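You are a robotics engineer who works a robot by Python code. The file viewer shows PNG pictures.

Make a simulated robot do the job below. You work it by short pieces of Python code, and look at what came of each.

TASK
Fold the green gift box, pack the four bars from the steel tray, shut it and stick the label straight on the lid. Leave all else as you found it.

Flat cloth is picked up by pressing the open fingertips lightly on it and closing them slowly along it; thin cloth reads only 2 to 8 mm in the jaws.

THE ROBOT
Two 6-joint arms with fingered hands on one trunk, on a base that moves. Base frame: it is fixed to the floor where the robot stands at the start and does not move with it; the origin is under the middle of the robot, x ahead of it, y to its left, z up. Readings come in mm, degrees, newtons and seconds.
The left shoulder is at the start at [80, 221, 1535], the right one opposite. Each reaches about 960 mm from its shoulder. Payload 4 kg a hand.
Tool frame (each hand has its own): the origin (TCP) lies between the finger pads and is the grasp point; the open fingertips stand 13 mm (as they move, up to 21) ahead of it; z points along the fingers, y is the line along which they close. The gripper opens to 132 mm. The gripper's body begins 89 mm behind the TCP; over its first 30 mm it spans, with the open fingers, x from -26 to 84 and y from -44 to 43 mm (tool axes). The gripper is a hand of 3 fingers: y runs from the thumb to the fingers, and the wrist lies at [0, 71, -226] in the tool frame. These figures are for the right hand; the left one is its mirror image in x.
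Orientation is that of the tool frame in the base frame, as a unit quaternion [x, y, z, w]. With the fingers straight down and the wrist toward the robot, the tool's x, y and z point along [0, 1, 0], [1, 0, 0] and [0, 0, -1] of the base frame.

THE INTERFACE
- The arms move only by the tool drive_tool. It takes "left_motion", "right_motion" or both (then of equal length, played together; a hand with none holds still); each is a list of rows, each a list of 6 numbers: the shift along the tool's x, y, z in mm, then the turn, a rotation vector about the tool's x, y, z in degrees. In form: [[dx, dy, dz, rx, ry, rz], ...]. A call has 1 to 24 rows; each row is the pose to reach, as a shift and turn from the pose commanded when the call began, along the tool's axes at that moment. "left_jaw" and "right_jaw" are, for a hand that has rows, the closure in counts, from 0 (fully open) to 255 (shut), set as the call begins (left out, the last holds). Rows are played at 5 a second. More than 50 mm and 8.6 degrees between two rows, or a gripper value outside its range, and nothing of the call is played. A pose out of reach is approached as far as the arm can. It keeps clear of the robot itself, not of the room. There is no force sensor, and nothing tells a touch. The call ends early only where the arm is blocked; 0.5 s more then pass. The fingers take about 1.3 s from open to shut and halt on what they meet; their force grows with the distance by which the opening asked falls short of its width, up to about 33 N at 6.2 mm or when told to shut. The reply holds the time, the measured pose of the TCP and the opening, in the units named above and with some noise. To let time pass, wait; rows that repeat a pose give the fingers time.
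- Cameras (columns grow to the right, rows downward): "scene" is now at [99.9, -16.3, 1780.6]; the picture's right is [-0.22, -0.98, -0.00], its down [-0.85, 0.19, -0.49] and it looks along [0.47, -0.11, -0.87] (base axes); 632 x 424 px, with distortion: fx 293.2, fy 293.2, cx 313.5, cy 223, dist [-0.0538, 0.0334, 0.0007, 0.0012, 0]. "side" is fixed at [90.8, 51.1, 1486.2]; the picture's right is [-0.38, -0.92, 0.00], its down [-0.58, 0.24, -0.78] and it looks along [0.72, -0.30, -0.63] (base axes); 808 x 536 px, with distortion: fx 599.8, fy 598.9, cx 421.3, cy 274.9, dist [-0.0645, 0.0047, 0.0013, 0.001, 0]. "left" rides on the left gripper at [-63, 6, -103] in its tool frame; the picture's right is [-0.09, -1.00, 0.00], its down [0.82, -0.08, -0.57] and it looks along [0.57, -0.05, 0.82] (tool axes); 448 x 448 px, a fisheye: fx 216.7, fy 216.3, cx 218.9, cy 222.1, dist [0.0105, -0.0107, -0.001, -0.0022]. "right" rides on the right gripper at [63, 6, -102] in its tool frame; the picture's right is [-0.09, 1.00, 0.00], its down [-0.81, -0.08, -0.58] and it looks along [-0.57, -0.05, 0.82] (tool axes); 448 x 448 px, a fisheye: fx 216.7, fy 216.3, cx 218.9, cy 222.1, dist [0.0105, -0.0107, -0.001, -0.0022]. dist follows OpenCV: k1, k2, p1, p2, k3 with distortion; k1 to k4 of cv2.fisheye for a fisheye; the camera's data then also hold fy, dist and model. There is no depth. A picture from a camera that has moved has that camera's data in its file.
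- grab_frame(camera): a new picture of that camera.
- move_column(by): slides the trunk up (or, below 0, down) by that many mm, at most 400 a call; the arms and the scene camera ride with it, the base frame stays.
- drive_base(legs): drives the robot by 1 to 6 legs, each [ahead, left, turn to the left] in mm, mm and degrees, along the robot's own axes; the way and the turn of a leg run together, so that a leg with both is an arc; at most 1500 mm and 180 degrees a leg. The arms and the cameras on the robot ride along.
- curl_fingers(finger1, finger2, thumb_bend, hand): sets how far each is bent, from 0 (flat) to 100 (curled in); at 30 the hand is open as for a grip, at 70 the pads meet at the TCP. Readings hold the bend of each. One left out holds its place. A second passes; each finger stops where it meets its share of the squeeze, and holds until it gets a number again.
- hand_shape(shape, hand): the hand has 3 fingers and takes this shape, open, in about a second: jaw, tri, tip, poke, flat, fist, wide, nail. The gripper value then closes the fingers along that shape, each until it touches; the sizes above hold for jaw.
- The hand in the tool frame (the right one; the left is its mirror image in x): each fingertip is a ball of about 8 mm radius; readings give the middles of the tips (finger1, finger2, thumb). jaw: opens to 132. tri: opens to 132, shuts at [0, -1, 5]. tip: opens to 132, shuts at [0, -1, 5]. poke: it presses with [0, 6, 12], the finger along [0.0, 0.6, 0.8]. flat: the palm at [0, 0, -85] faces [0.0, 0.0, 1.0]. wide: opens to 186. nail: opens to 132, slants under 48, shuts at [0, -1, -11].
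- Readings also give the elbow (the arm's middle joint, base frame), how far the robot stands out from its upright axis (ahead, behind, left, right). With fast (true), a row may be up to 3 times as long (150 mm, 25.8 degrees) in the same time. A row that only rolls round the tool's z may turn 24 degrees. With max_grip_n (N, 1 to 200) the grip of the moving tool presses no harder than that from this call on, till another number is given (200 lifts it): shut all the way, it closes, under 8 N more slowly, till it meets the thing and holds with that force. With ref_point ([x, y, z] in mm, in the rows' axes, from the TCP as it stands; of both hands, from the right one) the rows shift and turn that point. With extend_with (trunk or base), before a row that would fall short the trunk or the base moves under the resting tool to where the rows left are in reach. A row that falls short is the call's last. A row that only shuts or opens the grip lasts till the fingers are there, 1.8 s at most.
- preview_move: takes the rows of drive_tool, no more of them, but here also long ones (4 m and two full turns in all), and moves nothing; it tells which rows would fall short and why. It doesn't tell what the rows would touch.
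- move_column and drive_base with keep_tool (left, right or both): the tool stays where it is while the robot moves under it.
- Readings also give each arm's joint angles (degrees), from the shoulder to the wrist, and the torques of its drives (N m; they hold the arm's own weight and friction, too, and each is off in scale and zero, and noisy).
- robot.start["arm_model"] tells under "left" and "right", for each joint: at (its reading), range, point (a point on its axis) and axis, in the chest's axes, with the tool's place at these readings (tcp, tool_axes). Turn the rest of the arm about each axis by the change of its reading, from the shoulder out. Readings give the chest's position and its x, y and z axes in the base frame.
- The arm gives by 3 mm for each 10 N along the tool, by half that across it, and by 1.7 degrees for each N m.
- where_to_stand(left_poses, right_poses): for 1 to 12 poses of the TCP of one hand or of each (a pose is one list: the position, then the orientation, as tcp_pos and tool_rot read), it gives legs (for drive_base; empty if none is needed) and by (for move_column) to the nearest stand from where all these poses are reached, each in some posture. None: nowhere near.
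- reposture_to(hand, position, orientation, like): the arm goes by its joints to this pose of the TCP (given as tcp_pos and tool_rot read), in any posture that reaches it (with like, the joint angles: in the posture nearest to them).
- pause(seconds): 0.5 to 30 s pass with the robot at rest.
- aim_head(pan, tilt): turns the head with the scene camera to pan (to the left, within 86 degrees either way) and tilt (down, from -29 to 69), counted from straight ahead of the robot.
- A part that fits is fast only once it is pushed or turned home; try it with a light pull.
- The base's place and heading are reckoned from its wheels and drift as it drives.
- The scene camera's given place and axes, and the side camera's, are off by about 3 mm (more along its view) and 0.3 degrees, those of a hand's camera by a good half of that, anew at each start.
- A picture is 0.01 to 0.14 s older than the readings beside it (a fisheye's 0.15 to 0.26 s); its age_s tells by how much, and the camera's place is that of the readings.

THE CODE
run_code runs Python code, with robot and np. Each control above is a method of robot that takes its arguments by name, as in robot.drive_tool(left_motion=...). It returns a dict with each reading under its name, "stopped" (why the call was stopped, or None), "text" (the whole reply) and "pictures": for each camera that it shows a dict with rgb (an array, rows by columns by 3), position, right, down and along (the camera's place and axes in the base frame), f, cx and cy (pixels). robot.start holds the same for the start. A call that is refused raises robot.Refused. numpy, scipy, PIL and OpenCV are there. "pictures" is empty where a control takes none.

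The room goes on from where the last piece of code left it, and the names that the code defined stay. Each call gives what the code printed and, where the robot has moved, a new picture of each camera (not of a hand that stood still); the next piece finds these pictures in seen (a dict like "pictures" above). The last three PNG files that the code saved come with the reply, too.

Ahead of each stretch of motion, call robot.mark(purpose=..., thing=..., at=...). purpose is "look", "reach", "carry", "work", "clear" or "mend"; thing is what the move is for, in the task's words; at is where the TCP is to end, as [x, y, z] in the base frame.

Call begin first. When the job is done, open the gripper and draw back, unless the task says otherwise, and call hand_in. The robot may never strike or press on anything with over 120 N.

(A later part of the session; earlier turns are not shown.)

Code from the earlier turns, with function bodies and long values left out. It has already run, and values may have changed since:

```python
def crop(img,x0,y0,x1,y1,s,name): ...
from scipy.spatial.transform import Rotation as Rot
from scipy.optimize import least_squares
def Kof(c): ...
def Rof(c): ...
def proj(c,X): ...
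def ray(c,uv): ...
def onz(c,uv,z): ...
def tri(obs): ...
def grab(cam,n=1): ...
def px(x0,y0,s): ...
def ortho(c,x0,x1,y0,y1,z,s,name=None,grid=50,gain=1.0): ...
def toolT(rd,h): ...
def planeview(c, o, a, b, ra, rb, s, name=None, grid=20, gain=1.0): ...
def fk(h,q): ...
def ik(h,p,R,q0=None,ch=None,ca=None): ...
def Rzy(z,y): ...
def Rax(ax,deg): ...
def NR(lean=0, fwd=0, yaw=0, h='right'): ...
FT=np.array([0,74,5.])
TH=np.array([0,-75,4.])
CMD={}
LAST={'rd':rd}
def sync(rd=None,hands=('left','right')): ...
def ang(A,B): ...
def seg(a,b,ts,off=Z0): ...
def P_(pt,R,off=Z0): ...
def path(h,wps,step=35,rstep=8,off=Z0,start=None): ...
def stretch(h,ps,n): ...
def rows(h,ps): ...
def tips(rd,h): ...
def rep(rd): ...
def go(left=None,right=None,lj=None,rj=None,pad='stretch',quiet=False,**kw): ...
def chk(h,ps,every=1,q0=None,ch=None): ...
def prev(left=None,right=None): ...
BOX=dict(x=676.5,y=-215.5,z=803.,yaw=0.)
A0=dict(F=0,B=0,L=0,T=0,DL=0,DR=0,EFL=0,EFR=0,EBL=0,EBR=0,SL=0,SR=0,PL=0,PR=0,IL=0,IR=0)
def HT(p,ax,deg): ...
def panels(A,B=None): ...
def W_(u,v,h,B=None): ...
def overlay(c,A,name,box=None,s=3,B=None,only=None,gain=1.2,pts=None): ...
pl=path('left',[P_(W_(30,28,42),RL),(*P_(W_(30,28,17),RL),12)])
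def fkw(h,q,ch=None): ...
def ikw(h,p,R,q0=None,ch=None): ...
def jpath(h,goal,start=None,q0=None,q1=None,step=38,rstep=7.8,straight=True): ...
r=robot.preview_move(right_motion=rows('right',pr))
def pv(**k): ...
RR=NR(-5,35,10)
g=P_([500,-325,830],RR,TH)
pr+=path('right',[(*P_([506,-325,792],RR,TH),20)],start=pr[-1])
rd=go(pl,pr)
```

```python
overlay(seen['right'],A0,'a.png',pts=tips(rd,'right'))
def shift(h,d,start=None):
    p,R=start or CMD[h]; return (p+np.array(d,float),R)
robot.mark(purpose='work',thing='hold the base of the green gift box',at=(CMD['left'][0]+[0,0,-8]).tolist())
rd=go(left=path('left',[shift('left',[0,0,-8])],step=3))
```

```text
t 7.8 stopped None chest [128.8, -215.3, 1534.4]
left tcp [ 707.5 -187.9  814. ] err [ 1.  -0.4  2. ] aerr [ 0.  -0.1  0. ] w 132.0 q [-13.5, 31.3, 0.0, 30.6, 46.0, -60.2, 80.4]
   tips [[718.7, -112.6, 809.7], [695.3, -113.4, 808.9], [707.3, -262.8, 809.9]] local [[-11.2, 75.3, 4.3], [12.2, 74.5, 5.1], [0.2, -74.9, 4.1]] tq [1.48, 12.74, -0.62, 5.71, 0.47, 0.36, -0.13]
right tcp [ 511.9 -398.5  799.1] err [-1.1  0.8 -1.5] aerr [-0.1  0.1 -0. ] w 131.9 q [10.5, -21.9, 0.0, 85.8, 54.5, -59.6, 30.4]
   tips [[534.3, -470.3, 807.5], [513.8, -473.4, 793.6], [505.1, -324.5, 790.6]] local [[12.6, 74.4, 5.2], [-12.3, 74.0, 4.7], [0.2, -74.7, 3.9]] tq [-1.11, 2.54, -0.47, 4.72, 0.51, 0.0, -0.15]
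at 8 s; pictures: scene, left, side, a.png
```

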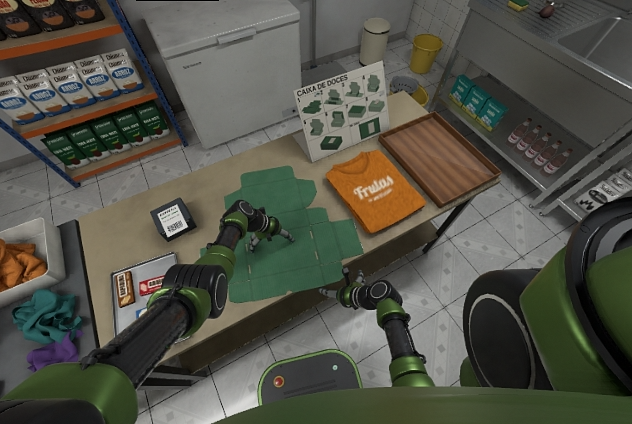

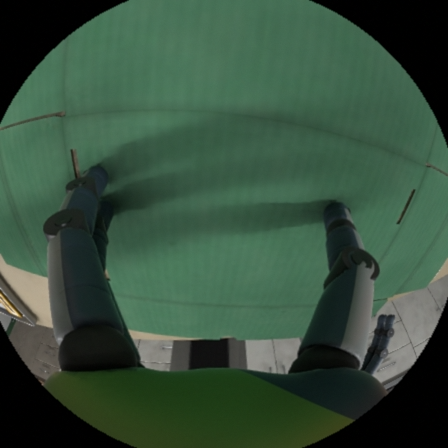

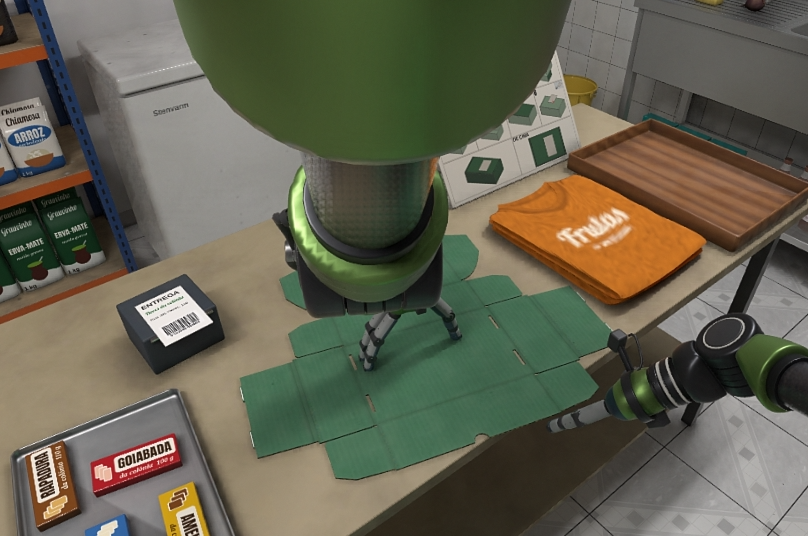

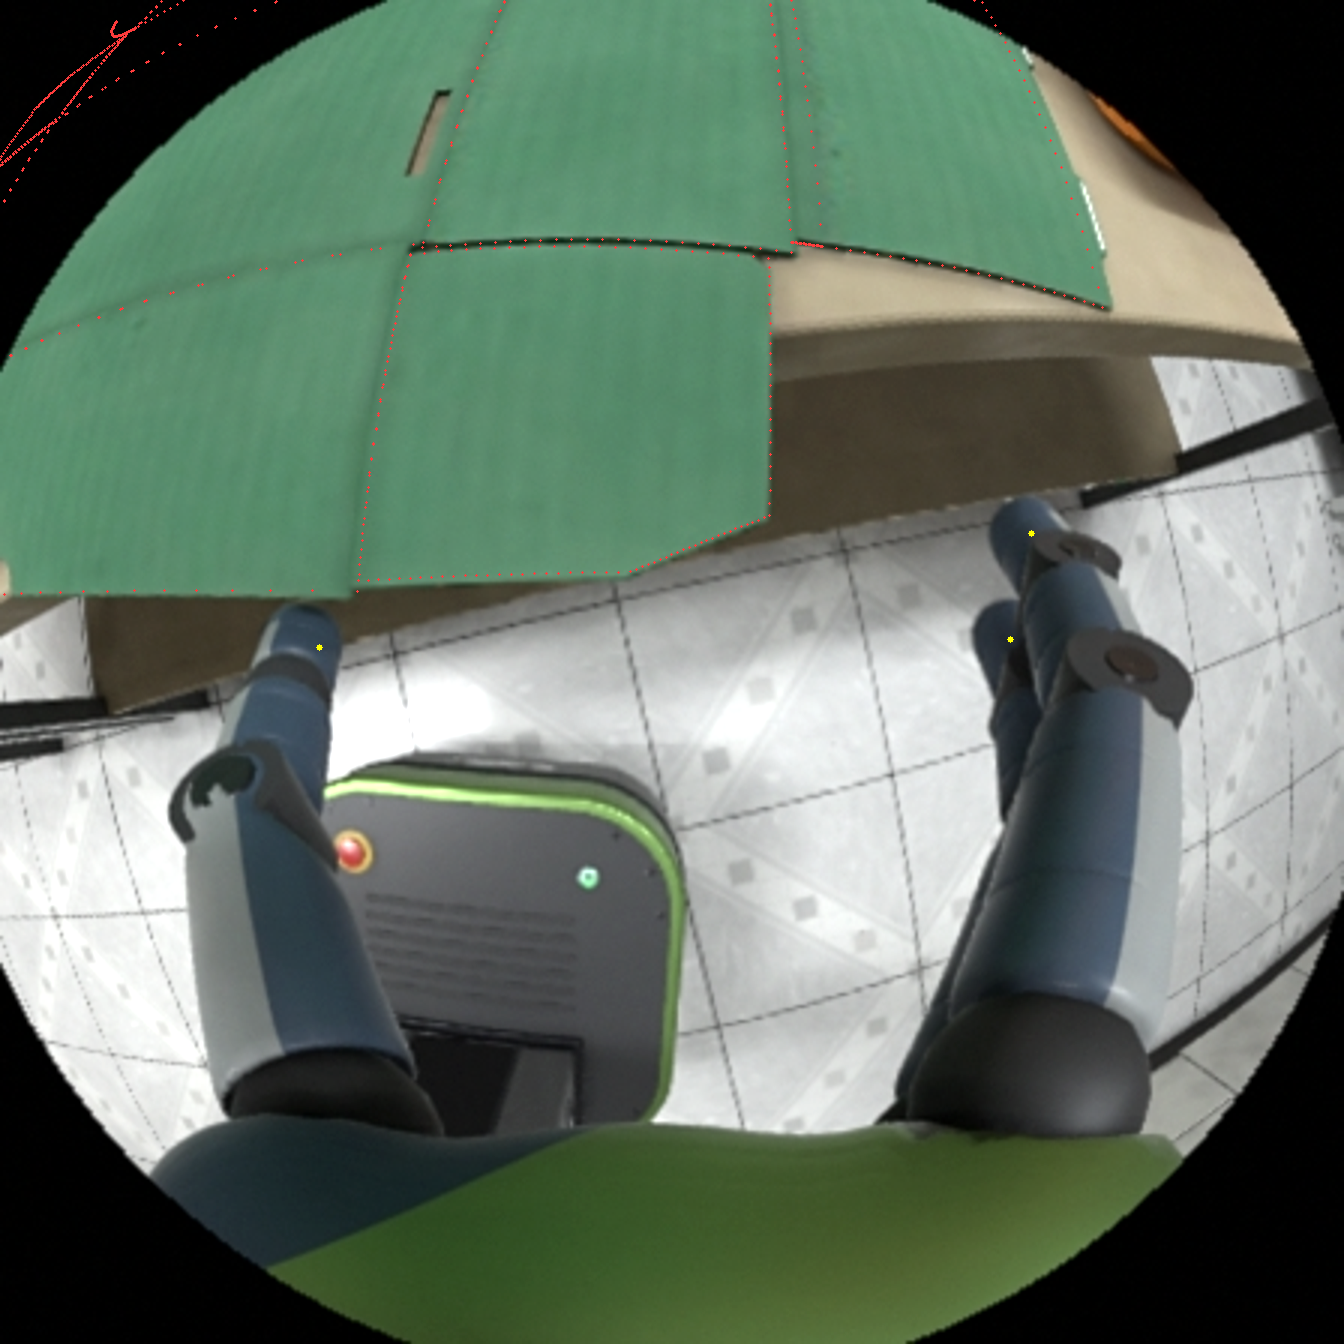

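```python
BOX['z']=802.
def front_pt(th,r,v,d=10):
    t=np.radians(th); return W_(-81-r*np.cos(t)-d*np.sin(t),v,r*np.sin(t)-d*np.cos(t))
p,R=CMD['left']; pl=[(p+[0,0,-1.5],Rax([1,0,0],.8)@R)]
wp=[P_([516,-325,787],RR,TH),P_([522,-325,792],RR,TH)]+[P_(front_pt(th,np.interp(th,[0,30,70],[72,71,62]),-109),RR,TH) for th in range(8,117,9)]
pr=path('right',wp,step=14)
print(len(pr)); 
if pv(right=pr):
    robot.mark(purpose='work',thing='fold the front wall of the green gift box',at=pr[-1][0].tolist())
    rd=go(pl,pr,pad='hold')
    A=dict(A0,F=116)
    overlay(grab('right'),A,'a.png',pts=tips(rd,'right'))
    overlay(grab('side'),A,'b.png',(220,220,660,500),3)
```

```text
15
every row is in reach
t 11.4 stopped None chest [130.4, -215.7, 1536.6]
left tcp [ 710.5 -186.9  813.8] err [4.  0.6 3.3] aerr [-0.3 -0.5 -0. ] w 131.2 q [-13.7, 31.7, 0.0, 30.1, 45.7, -59.5, 80.5]
   tips [[722.8, -113.4, 809.4], [698.9, -113.2, 808.8], [710.3, -261.8, 809.1]] local [[-12.3, 73.5, 5.1], [11.6, 73.7, 5.5], [0.2, -74.9, 4.1]] tq [1.08, 8.86, -0.75, 2.19, 0.12, -0.63, 0.39]
right tcp [ 618.9 -395.6  869.4] err [-1.8  3.2 -1.3] aerr [0.2 0.4 0.5] w 132.0 q [6.6, -11.4, 0.0, 90.8, 48.6, -66.9, 46.3]
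   tips [[642.0, -467.2, 877.3], [621.5, -470.5, 863.5], [612.0, -321.0, 860.5]] local [[12.6, 74.4, 5.2], [-12.3, 74.0, 4.7], [0.4, -75.3, 4.9]] tq [-0.73, 8.35, -0.68, 6.91, 0.5, 1.07, -0.22]
at 11 s; pictures: scene, right, left, side, a.png, b.png
```

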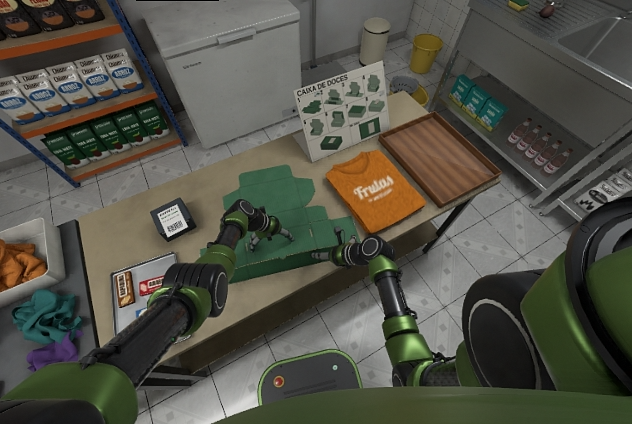

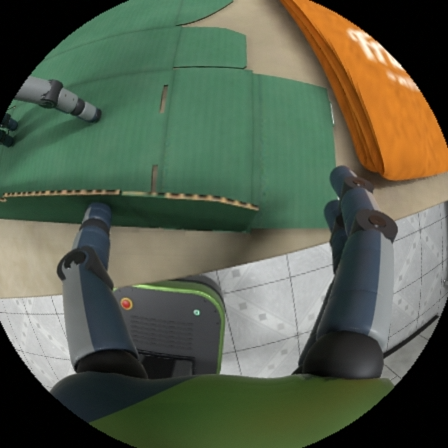

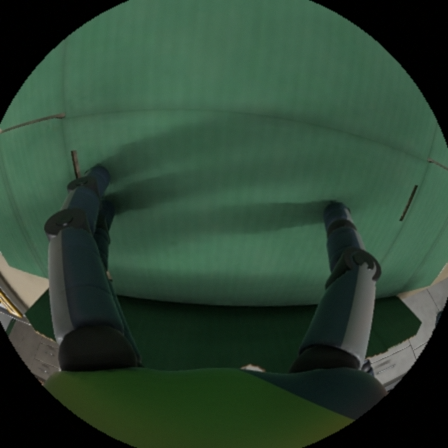

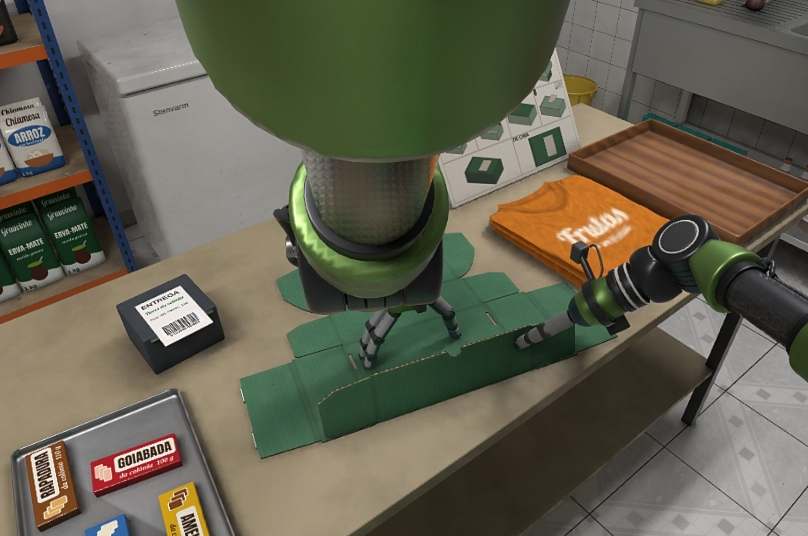

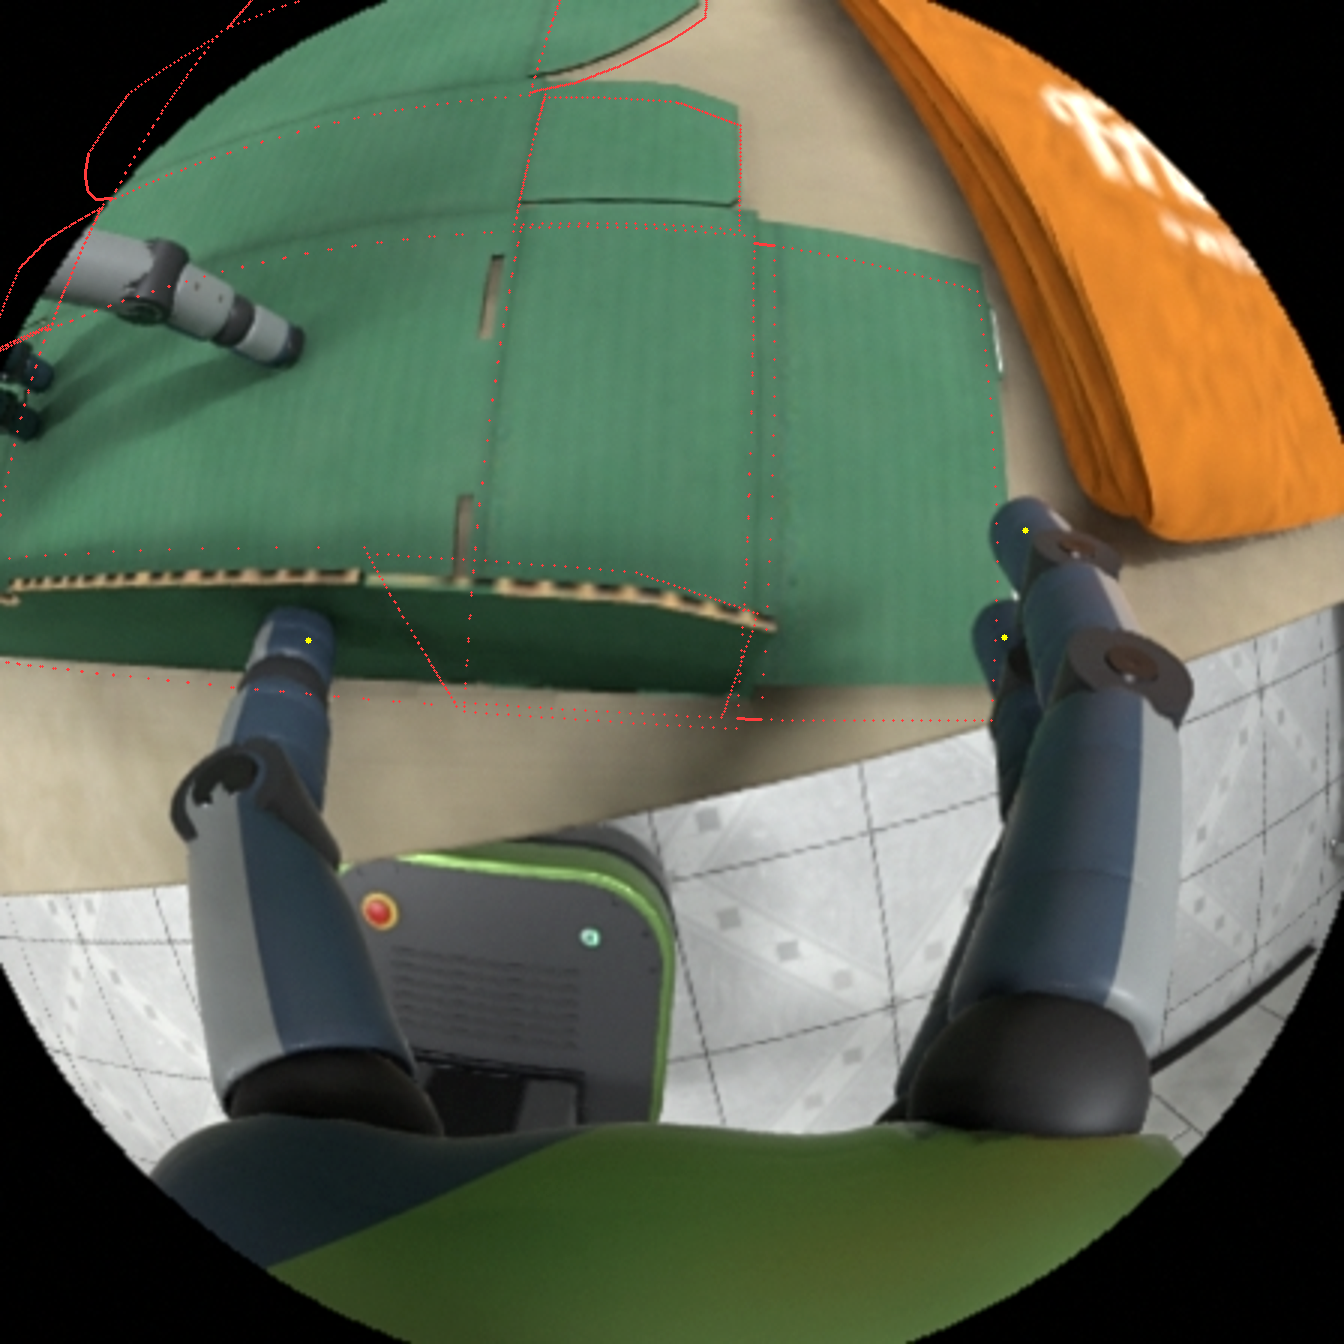

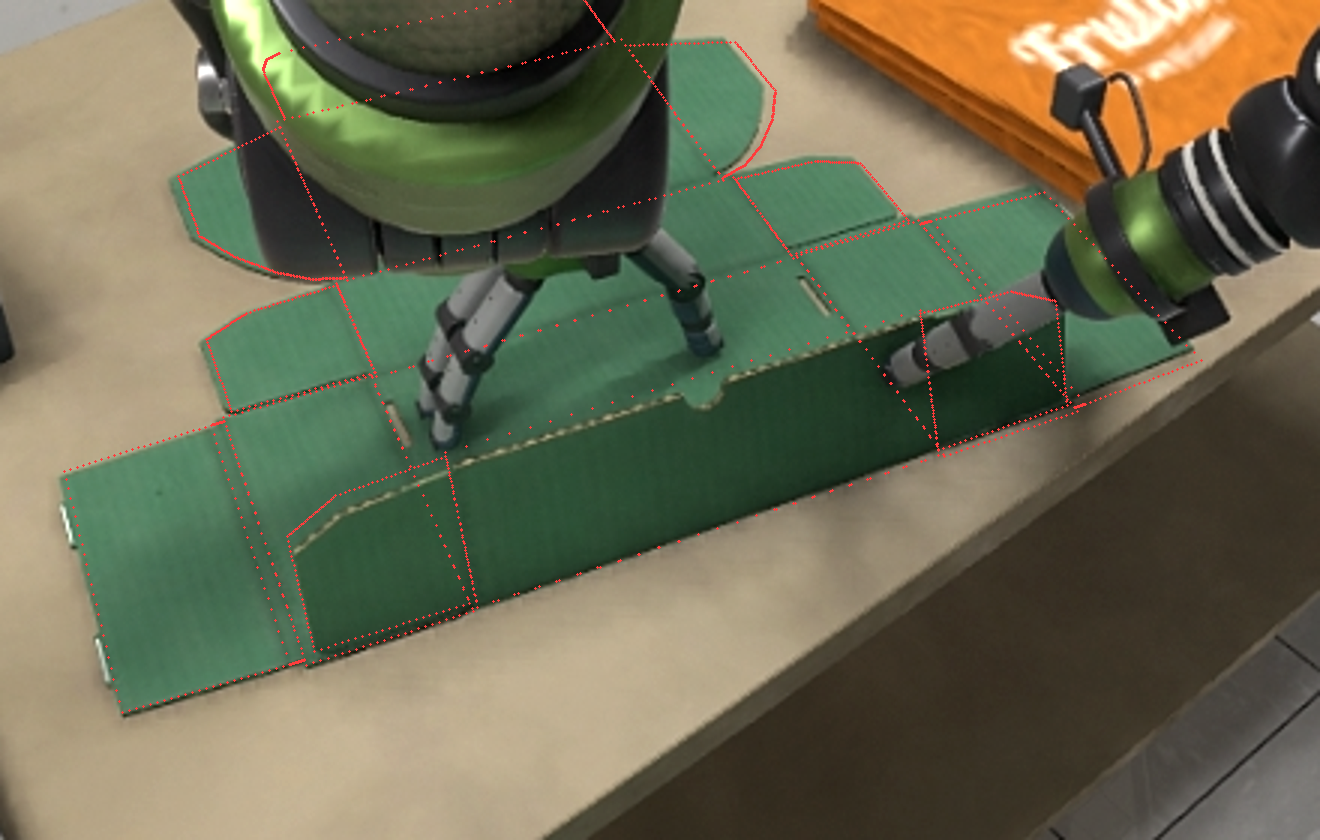

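```python
Pk={k:grab(k,3) for k in('right','side','left')}
pr=path('right',[P_(front_pt(th,62,-109),RR,TH) for th in (105,90,75,62)],step=20)
robot.mark(purpose='work',thing='ease off the front wall to check the crease',at=pr[-1][0].tolist())
rd=go(right=pr)
C={k:grab(k,3) for k in('right','side','left')}
overlay(C['right'],dict(A0,F=75),'a.png',pts=tips(rd,'right'))
overlay(C['side'],dict(A0,F=75),'b.png',(220,220,660,500),3)
```

```text
t 13.8 stopped None chest [130.4, -215.7, 1536.6]
left tcp [ 710.6 -187.2  813.9] err [4.1 0.3 3.4] aerr [-0.6 -0.3  0.2] w 131.8 q [-13.6, 32.0, 0.0, 29.6, 45.9, -59.5, 80.4]
   tips [[722.6, -113.6, 809.2], [698.7, -113.5, 808.6], [710.7, -262.1, 809.5]] local [[-12.3, 73.5, 5.1], [11.6, 73.7, 5.5], [0.2, -74.9, 4.1]] tq [1.39, 9.23, -0.6, 1.88, -0.2, -0.36, 0.26]
right tcp [ 563.  -396.   859.4] err [-1.5  2.8 -1.3] aerr [ 0.   0.2 -0.1] w 132.0 q [7.7, -19.2, 0.0, 95.4, 49.5, -65.0, 43.2]
   tips [[585.3, -467.8, 867.5], [564.8, -470.9, 853.7], [555.7, -321.5, 850.5]] local [[12.6, 74.4, 5.2], [-12.3, 74.0, 4.7], [-0.5, -75.3, 4.1]] tq [-0.92, 3.4, -0.64, 6.05, 0.7, 0.18, -0.24]
at 14 s; pictures: scene, right, side, a.png, b.png
```

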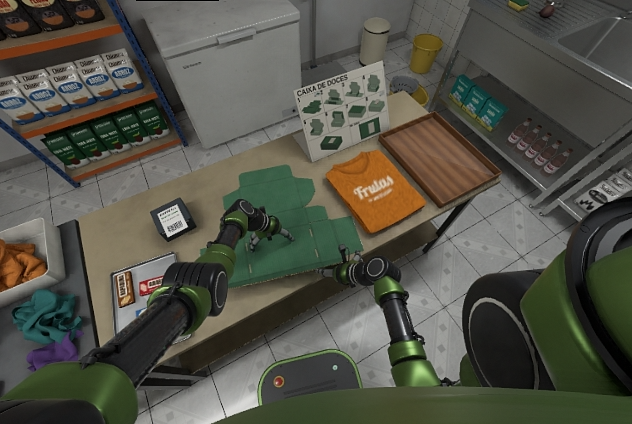

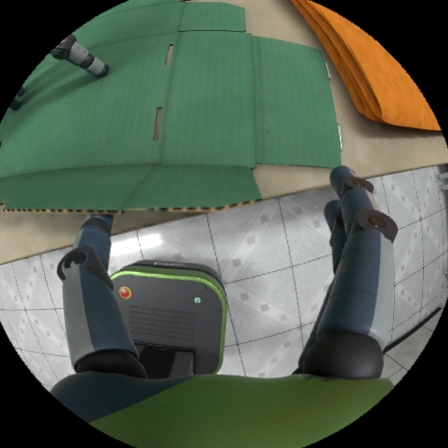

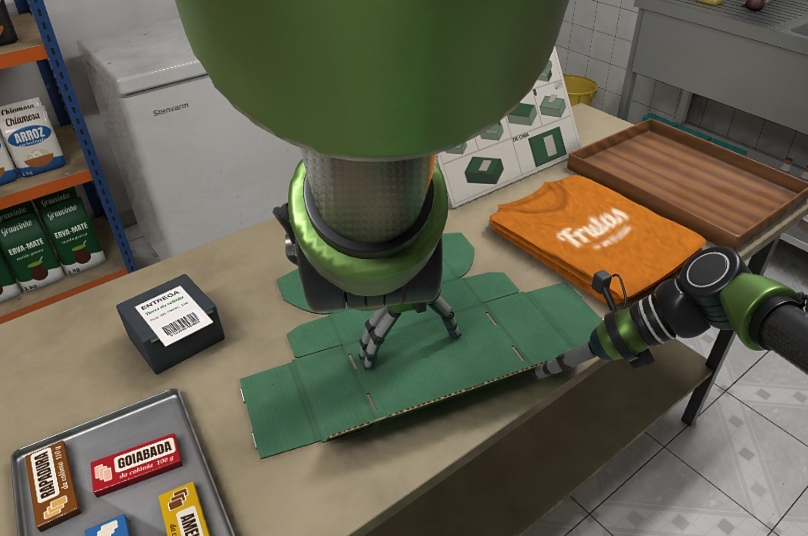

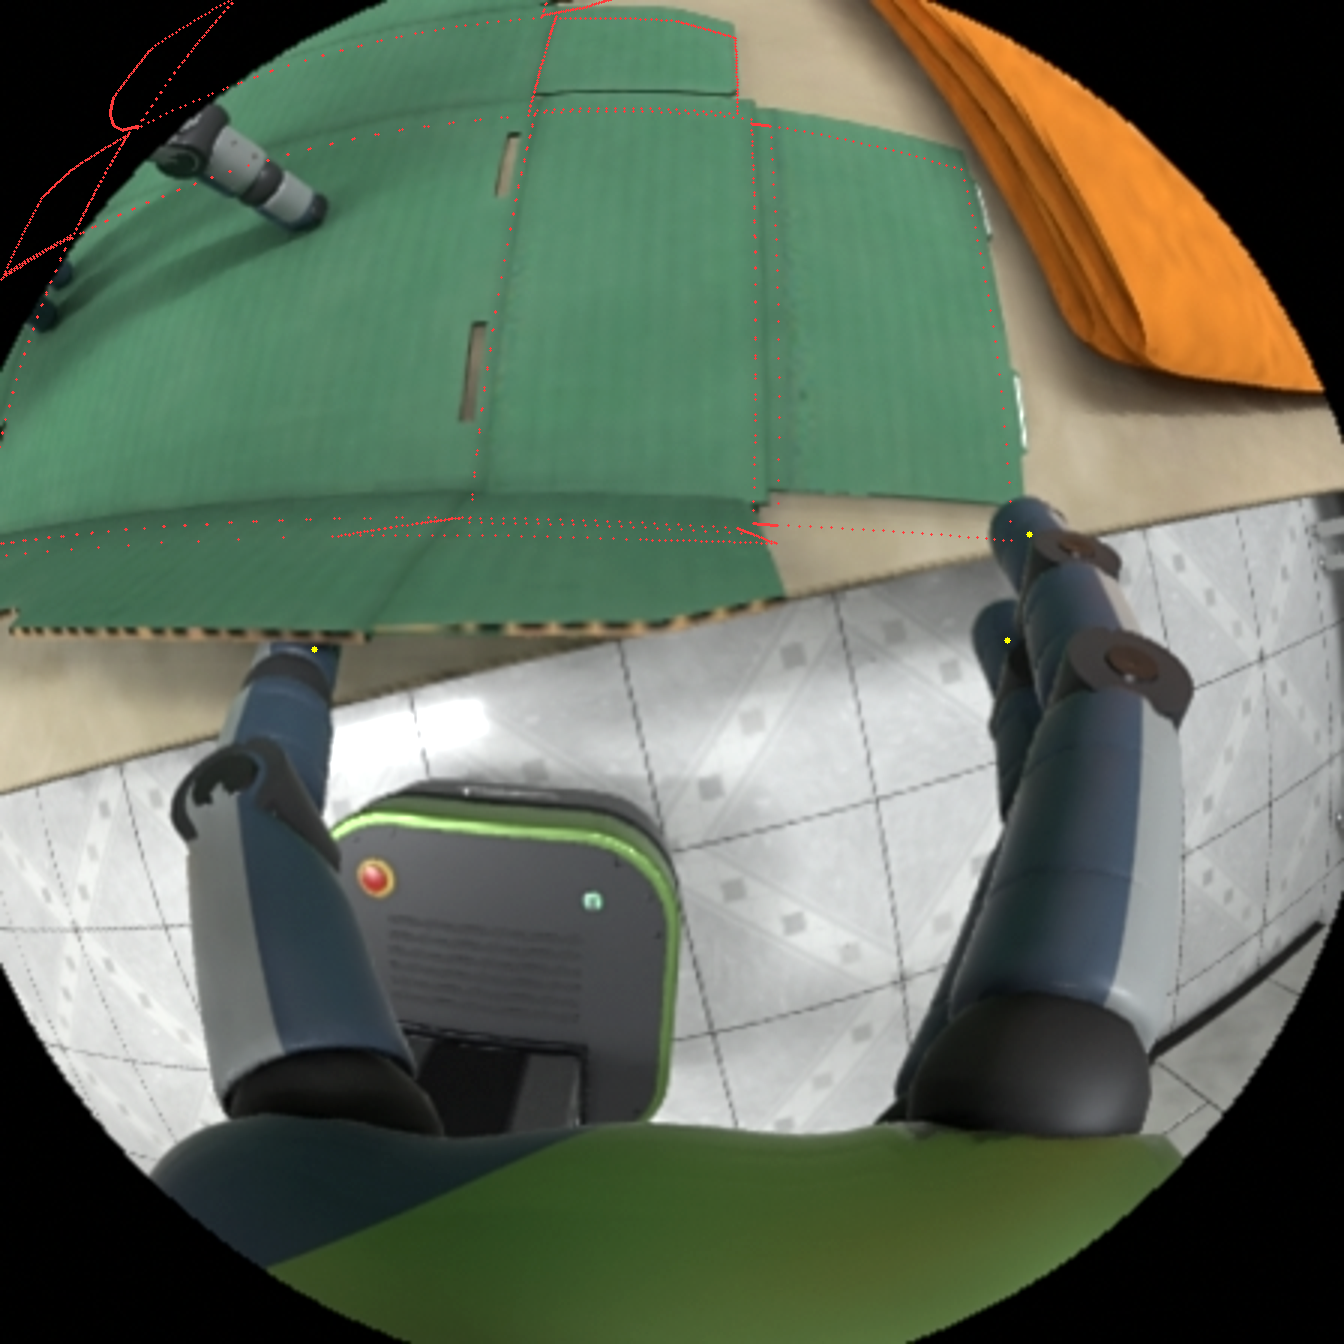

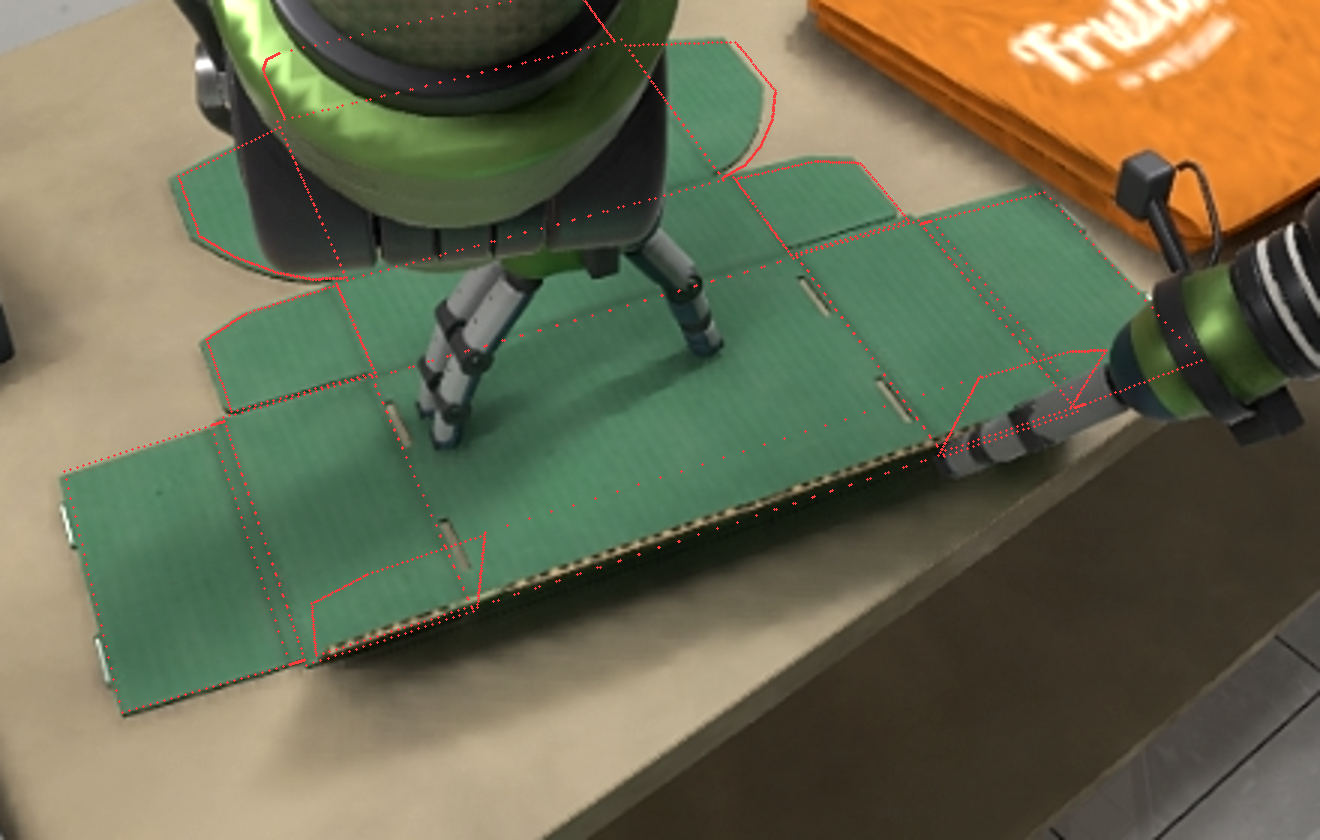

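```python
def bp(A,panel,uv,B=None,w=0):
    T=panels(A,B)[panel][0]; return T[:3,:3]@[uv[0],uv[1],w]+T[:3,3]
def fit(obs,free,A,B=None,prior=None):
    # obs: (cam,panel,(u,v),pixel) or (cam,panel,((u,v),(u,v)),pixel on that edge)
    B=dict(B or BOX); A=dict(A)
    def un(x):
        a,b=dict(A),dict(B)
        for k,v in zip(free,x): (b if k in b else a)[k]=v
        return a,b
    def f(x):
        a,b=un(x); PP=panels(a,b); r=[]
        for c,pn,uv,q in obs:
            T=PP[pn][0]; g=lambda uv:T[:3,:3]@[uv[0],uv[1],0]+T[:3,3]; d=ray(c,q)
            if np.ndim(uv)==1:
                X=g(uv)-c['position']; r+=list(X-d*(X@d))
            else:
                X0,X1=g(uv[0]),g(uv[1]); n=np.cross(X1-X0,d); n/=np.linalg.norm(n); r.append((X0-c['position'])@n)
        r+=[.01*(v-v0) for v,v0 in zip(x,x0)]
        return np.array(r)
    x0=np.array([B[k] if k in B else A[k] for k in free],float)
    s=least_squares(f,x0); a,b=un(s.x); print({k:round(float(v),1) for k,v in zip(free,s.x)},'rms',np.sqrt(np.mean(s.fun[:-len(free)]**2)).round(2),'max',abs(s.fun).max().round(1)); return a,b
c=C['right']; q=px(0,0,3)
obs=[(c,'SR',(82.5,-206),q(753,101)),(c,'IR',(76.5,-289),q(963,151)),(c,'IR',(-76.5,-289),q(1022,504)),(c,'IR',(-79.5,-213),q(778,490)),(c,'EBR',(143,-201),q(734,25)),(c,'base',(-42.5,-120.5),q(473,370)),(c,'base',(42.5,-120.5),q(508,165)),(c,'F',(-160,-123.5),q(366,637))]
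A,B=fit(obs,['x','y','yaw','F'],dict(A0,F=55))
c=Pk['right']; fit([(c,'F',(-160,-123.5),q(361,575))],['F'],dict(A0,F=105),B)
BOX.update(B)
pr=path('right',[P_(front_pt(th,64,-109),RR,TH) for th in (42,30)],step=20)
rd=go(right=pr)
C={k:grab(k,3) for k in('right','side')}
overlay(C['right'],dict(A0,F=45),'a.png',pts=tips(rd,'right'))
```

```text
{'x': 685.0, 'y': -216.9, 'yaw': 0.5, 'F': 53.8} rms 0.93 max 2.0
{'F': 103.9} rms 0.41 max 0.6
t 14.8 stopped None chest [130.5, -215.8, 1536.6]
left tcp [ 710.6 -187.3  813.7] err [4.1 0.2 3.2] aerr [-0.6 -0.3  0.2] w 130.8 q [-13.7, 32.0, 0.0, 29.5, 45.9, -59.4, 80.4]
   tips [[722.6, -113.7, 809.0], [698.7, -113.6, 808.4], [710.7, -262.2, 809.3]] local [[-12.3, 73.5, 5.1], [11.6, 73.7, 5.5], [0.2, -74.9, 4.1]] tq [1.17, 9.37, -0.64, 2.14, -0.33, -0.28, 0.37]
right tcp [ 550.  -399.   832.8] err [-1.6  2.5 -1.2] aerr [-0.   0.2 -0.2] w 132.0 q [9.0, -19.4, 0.0, 90.6, 51.5, -62.8, 38.1]
   tips [[572.1, -470.9, 841.0], [551.6, -473.9, 827.2], [542.9, -324.5, 823.8]] local [[12.6, 74.4, 5.2], [-12.3, 74.0, 4.7], [-0.5, -75.3, 4.1]] tq [-1.17, 3.69, -0.49, 5.18, 0.56, 0.11, -0.2]
at 15 s; pictures: scene, right, side, a.png
```

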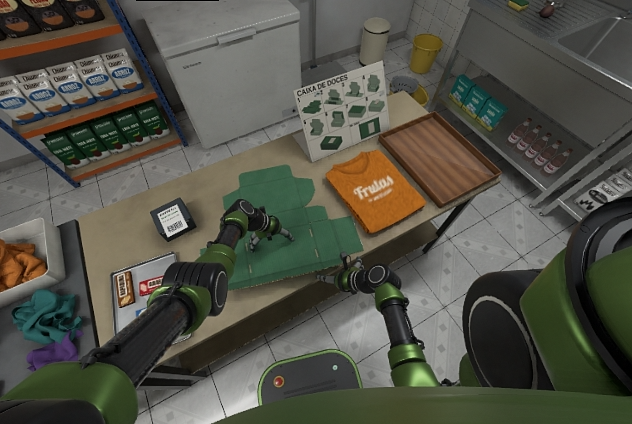

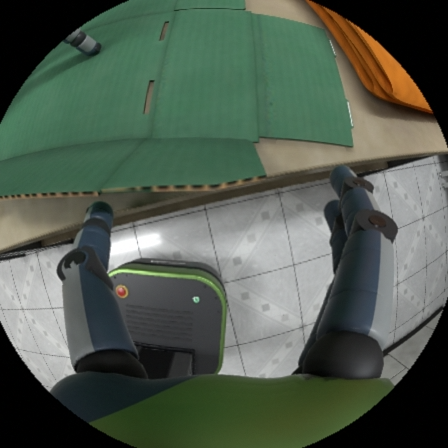

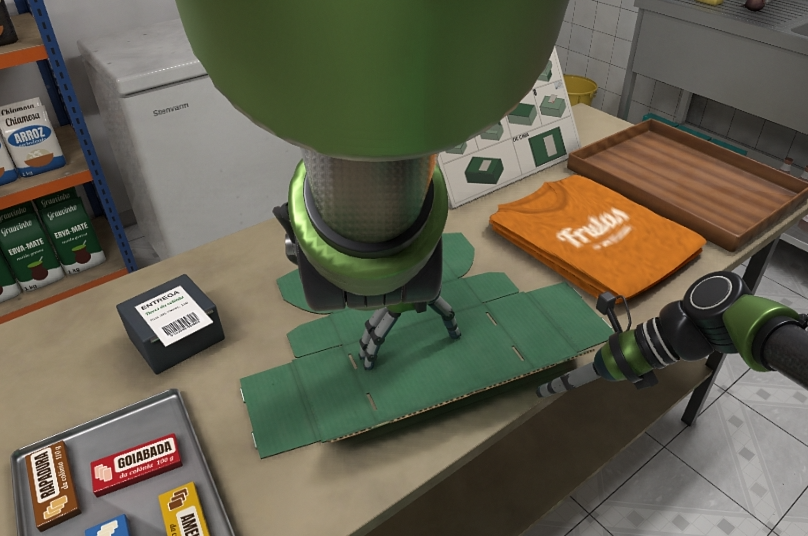

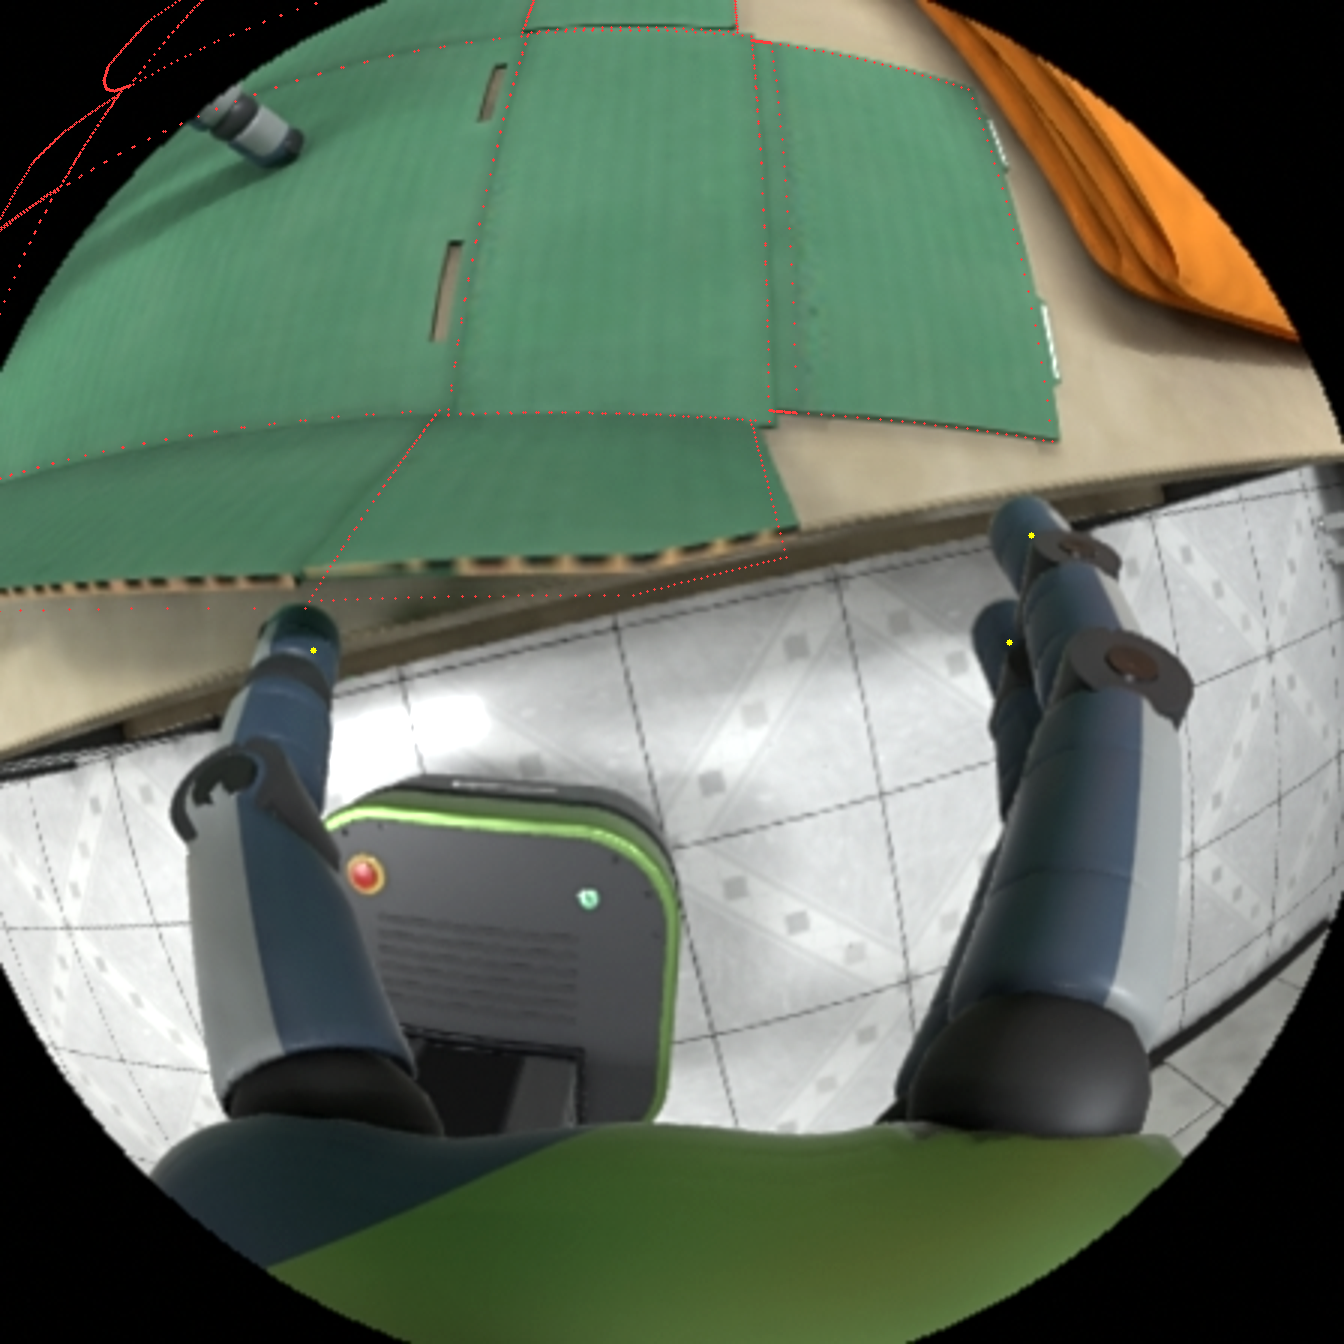

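```python
fit([(C['right'],'F',(-160,-123.5),q(300,578))],['F'],dict(A0,F=50))
sync(rd,['right'])
pr=path('right',[P_(front_pt(th,np.interp(th,[40,70,140],[66,62,58]),-109,7.5),RR,TH) for th in (45,60,75,90,104,118,130,140,145)],step=20)
pr+=[pr[-1]]
if pv(right=pr):
    robot.mark(purpose='work',thing='overbend the front wall crease',at=pr[-1][0].tolist())
    rd=go(right=pr)
    Pk={k:grab(k,1) for k in('right','side')}
    pr=path('right',[P_(front_pt(th,60,-109,7.5),RR,TH) for th in (130,112,94,76,60)],step=22)
    rd=go(right=pr)
    C={k:grab(k,3) for k in('right','side')}
    overlay(Pk['right'],dict(A0,F=145),'a.png')
    overlay(C['right'],dict(A0,F=80),'b.png')
```

```text
{'F': 49.1} rms 0.53 max 0.7
every row is in reach
t 17.5 stopped None chest [128.8, -214.7, 1536.6]
left tcp [ 710.  -187.   814.1] err [3.5 0.5 3.6] aerr [-0.7 -0.5  0.3] w 131.9 q [-13.6, 32.1, 0.0, 29.2, 46.1, -59.3, 80.2]
   tips [[721.9, -113.4, 809.2], [698.0, -113.4, 808.7], [710.4, -261.5, 808.1]] local [[-12.3, 73.5, 5.1], [11.6, 73.7, 5.5], [0.1, -74.5, 5.9]] tq [0.46, 9.49, -0.81, 2.08, -0.2, -0.4, 0.38]
right tcp [ 655.8 -401.2  854.7] err [ 0.5 -0.7  4.7] aerr [ 0.7 -0.2  1.1] w 132.0 q [7.0, -5.1, 0.0, 81.8, 50.2, -65.7, 43.3]
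   tips [[679.5, -472.6, 862.2], [659.2, -476.0, 848.2], [647.2, -325.7, 847.3]] local [[12.6, 74.4, 5.2], [-12.3, 74.0, 4.7], [0.2, -76.3, 3.6]] tq [-0.15, 10.54, -0.56, 5.34, 0.19, 1.36, -0.31]
t 19.2 stopped None chest [130.4, -215.1, 1534.5]
left tcp [ 710.3 -187.1  813.8] err [3.8 0.4 3.3] aerr [-0.3 -0.2  0.3] w 131.9 q [-13.7, 32.0, 0.0, 29.6, 45.8, -59.4, 80.6]
   tips [[722.7, -112.9, 808.4], [698.3, -113.4, 808.8], [710.4, -262.3, 809.7]] local [[-12.8, 74.1, 6.0], [11.6, 73.7, 5.5], [0.4, -75.2, 3.5]] tq [1.15, 9.31, -0.56, 3.4, -0.21, -0.2, 0.2]
right tcp [ 575.4 -402.4  858.9] err [-0.2 -1.1  0.1] aerr [ 0.  -0.3  0.4] w 132.0 q [8.8, -17.4, 0.0, 93.8, 49.8, -65.9, 42.1]
   tips [[598.2, -474.0, 867.2], [577.9, -477.3, 853.2], [568.9, -328.9, 849.9]] local [[12.6, 74.4, 5.2], [-12.3, 74.0, 4.7], [0.4, -74.2, 4.8]] tq [-0.19, 4.46, -0.62, 5.36, 0.61, -0.01, -0.23]
at 19 s; pictures: scene, right, side, a.png, b.png
```

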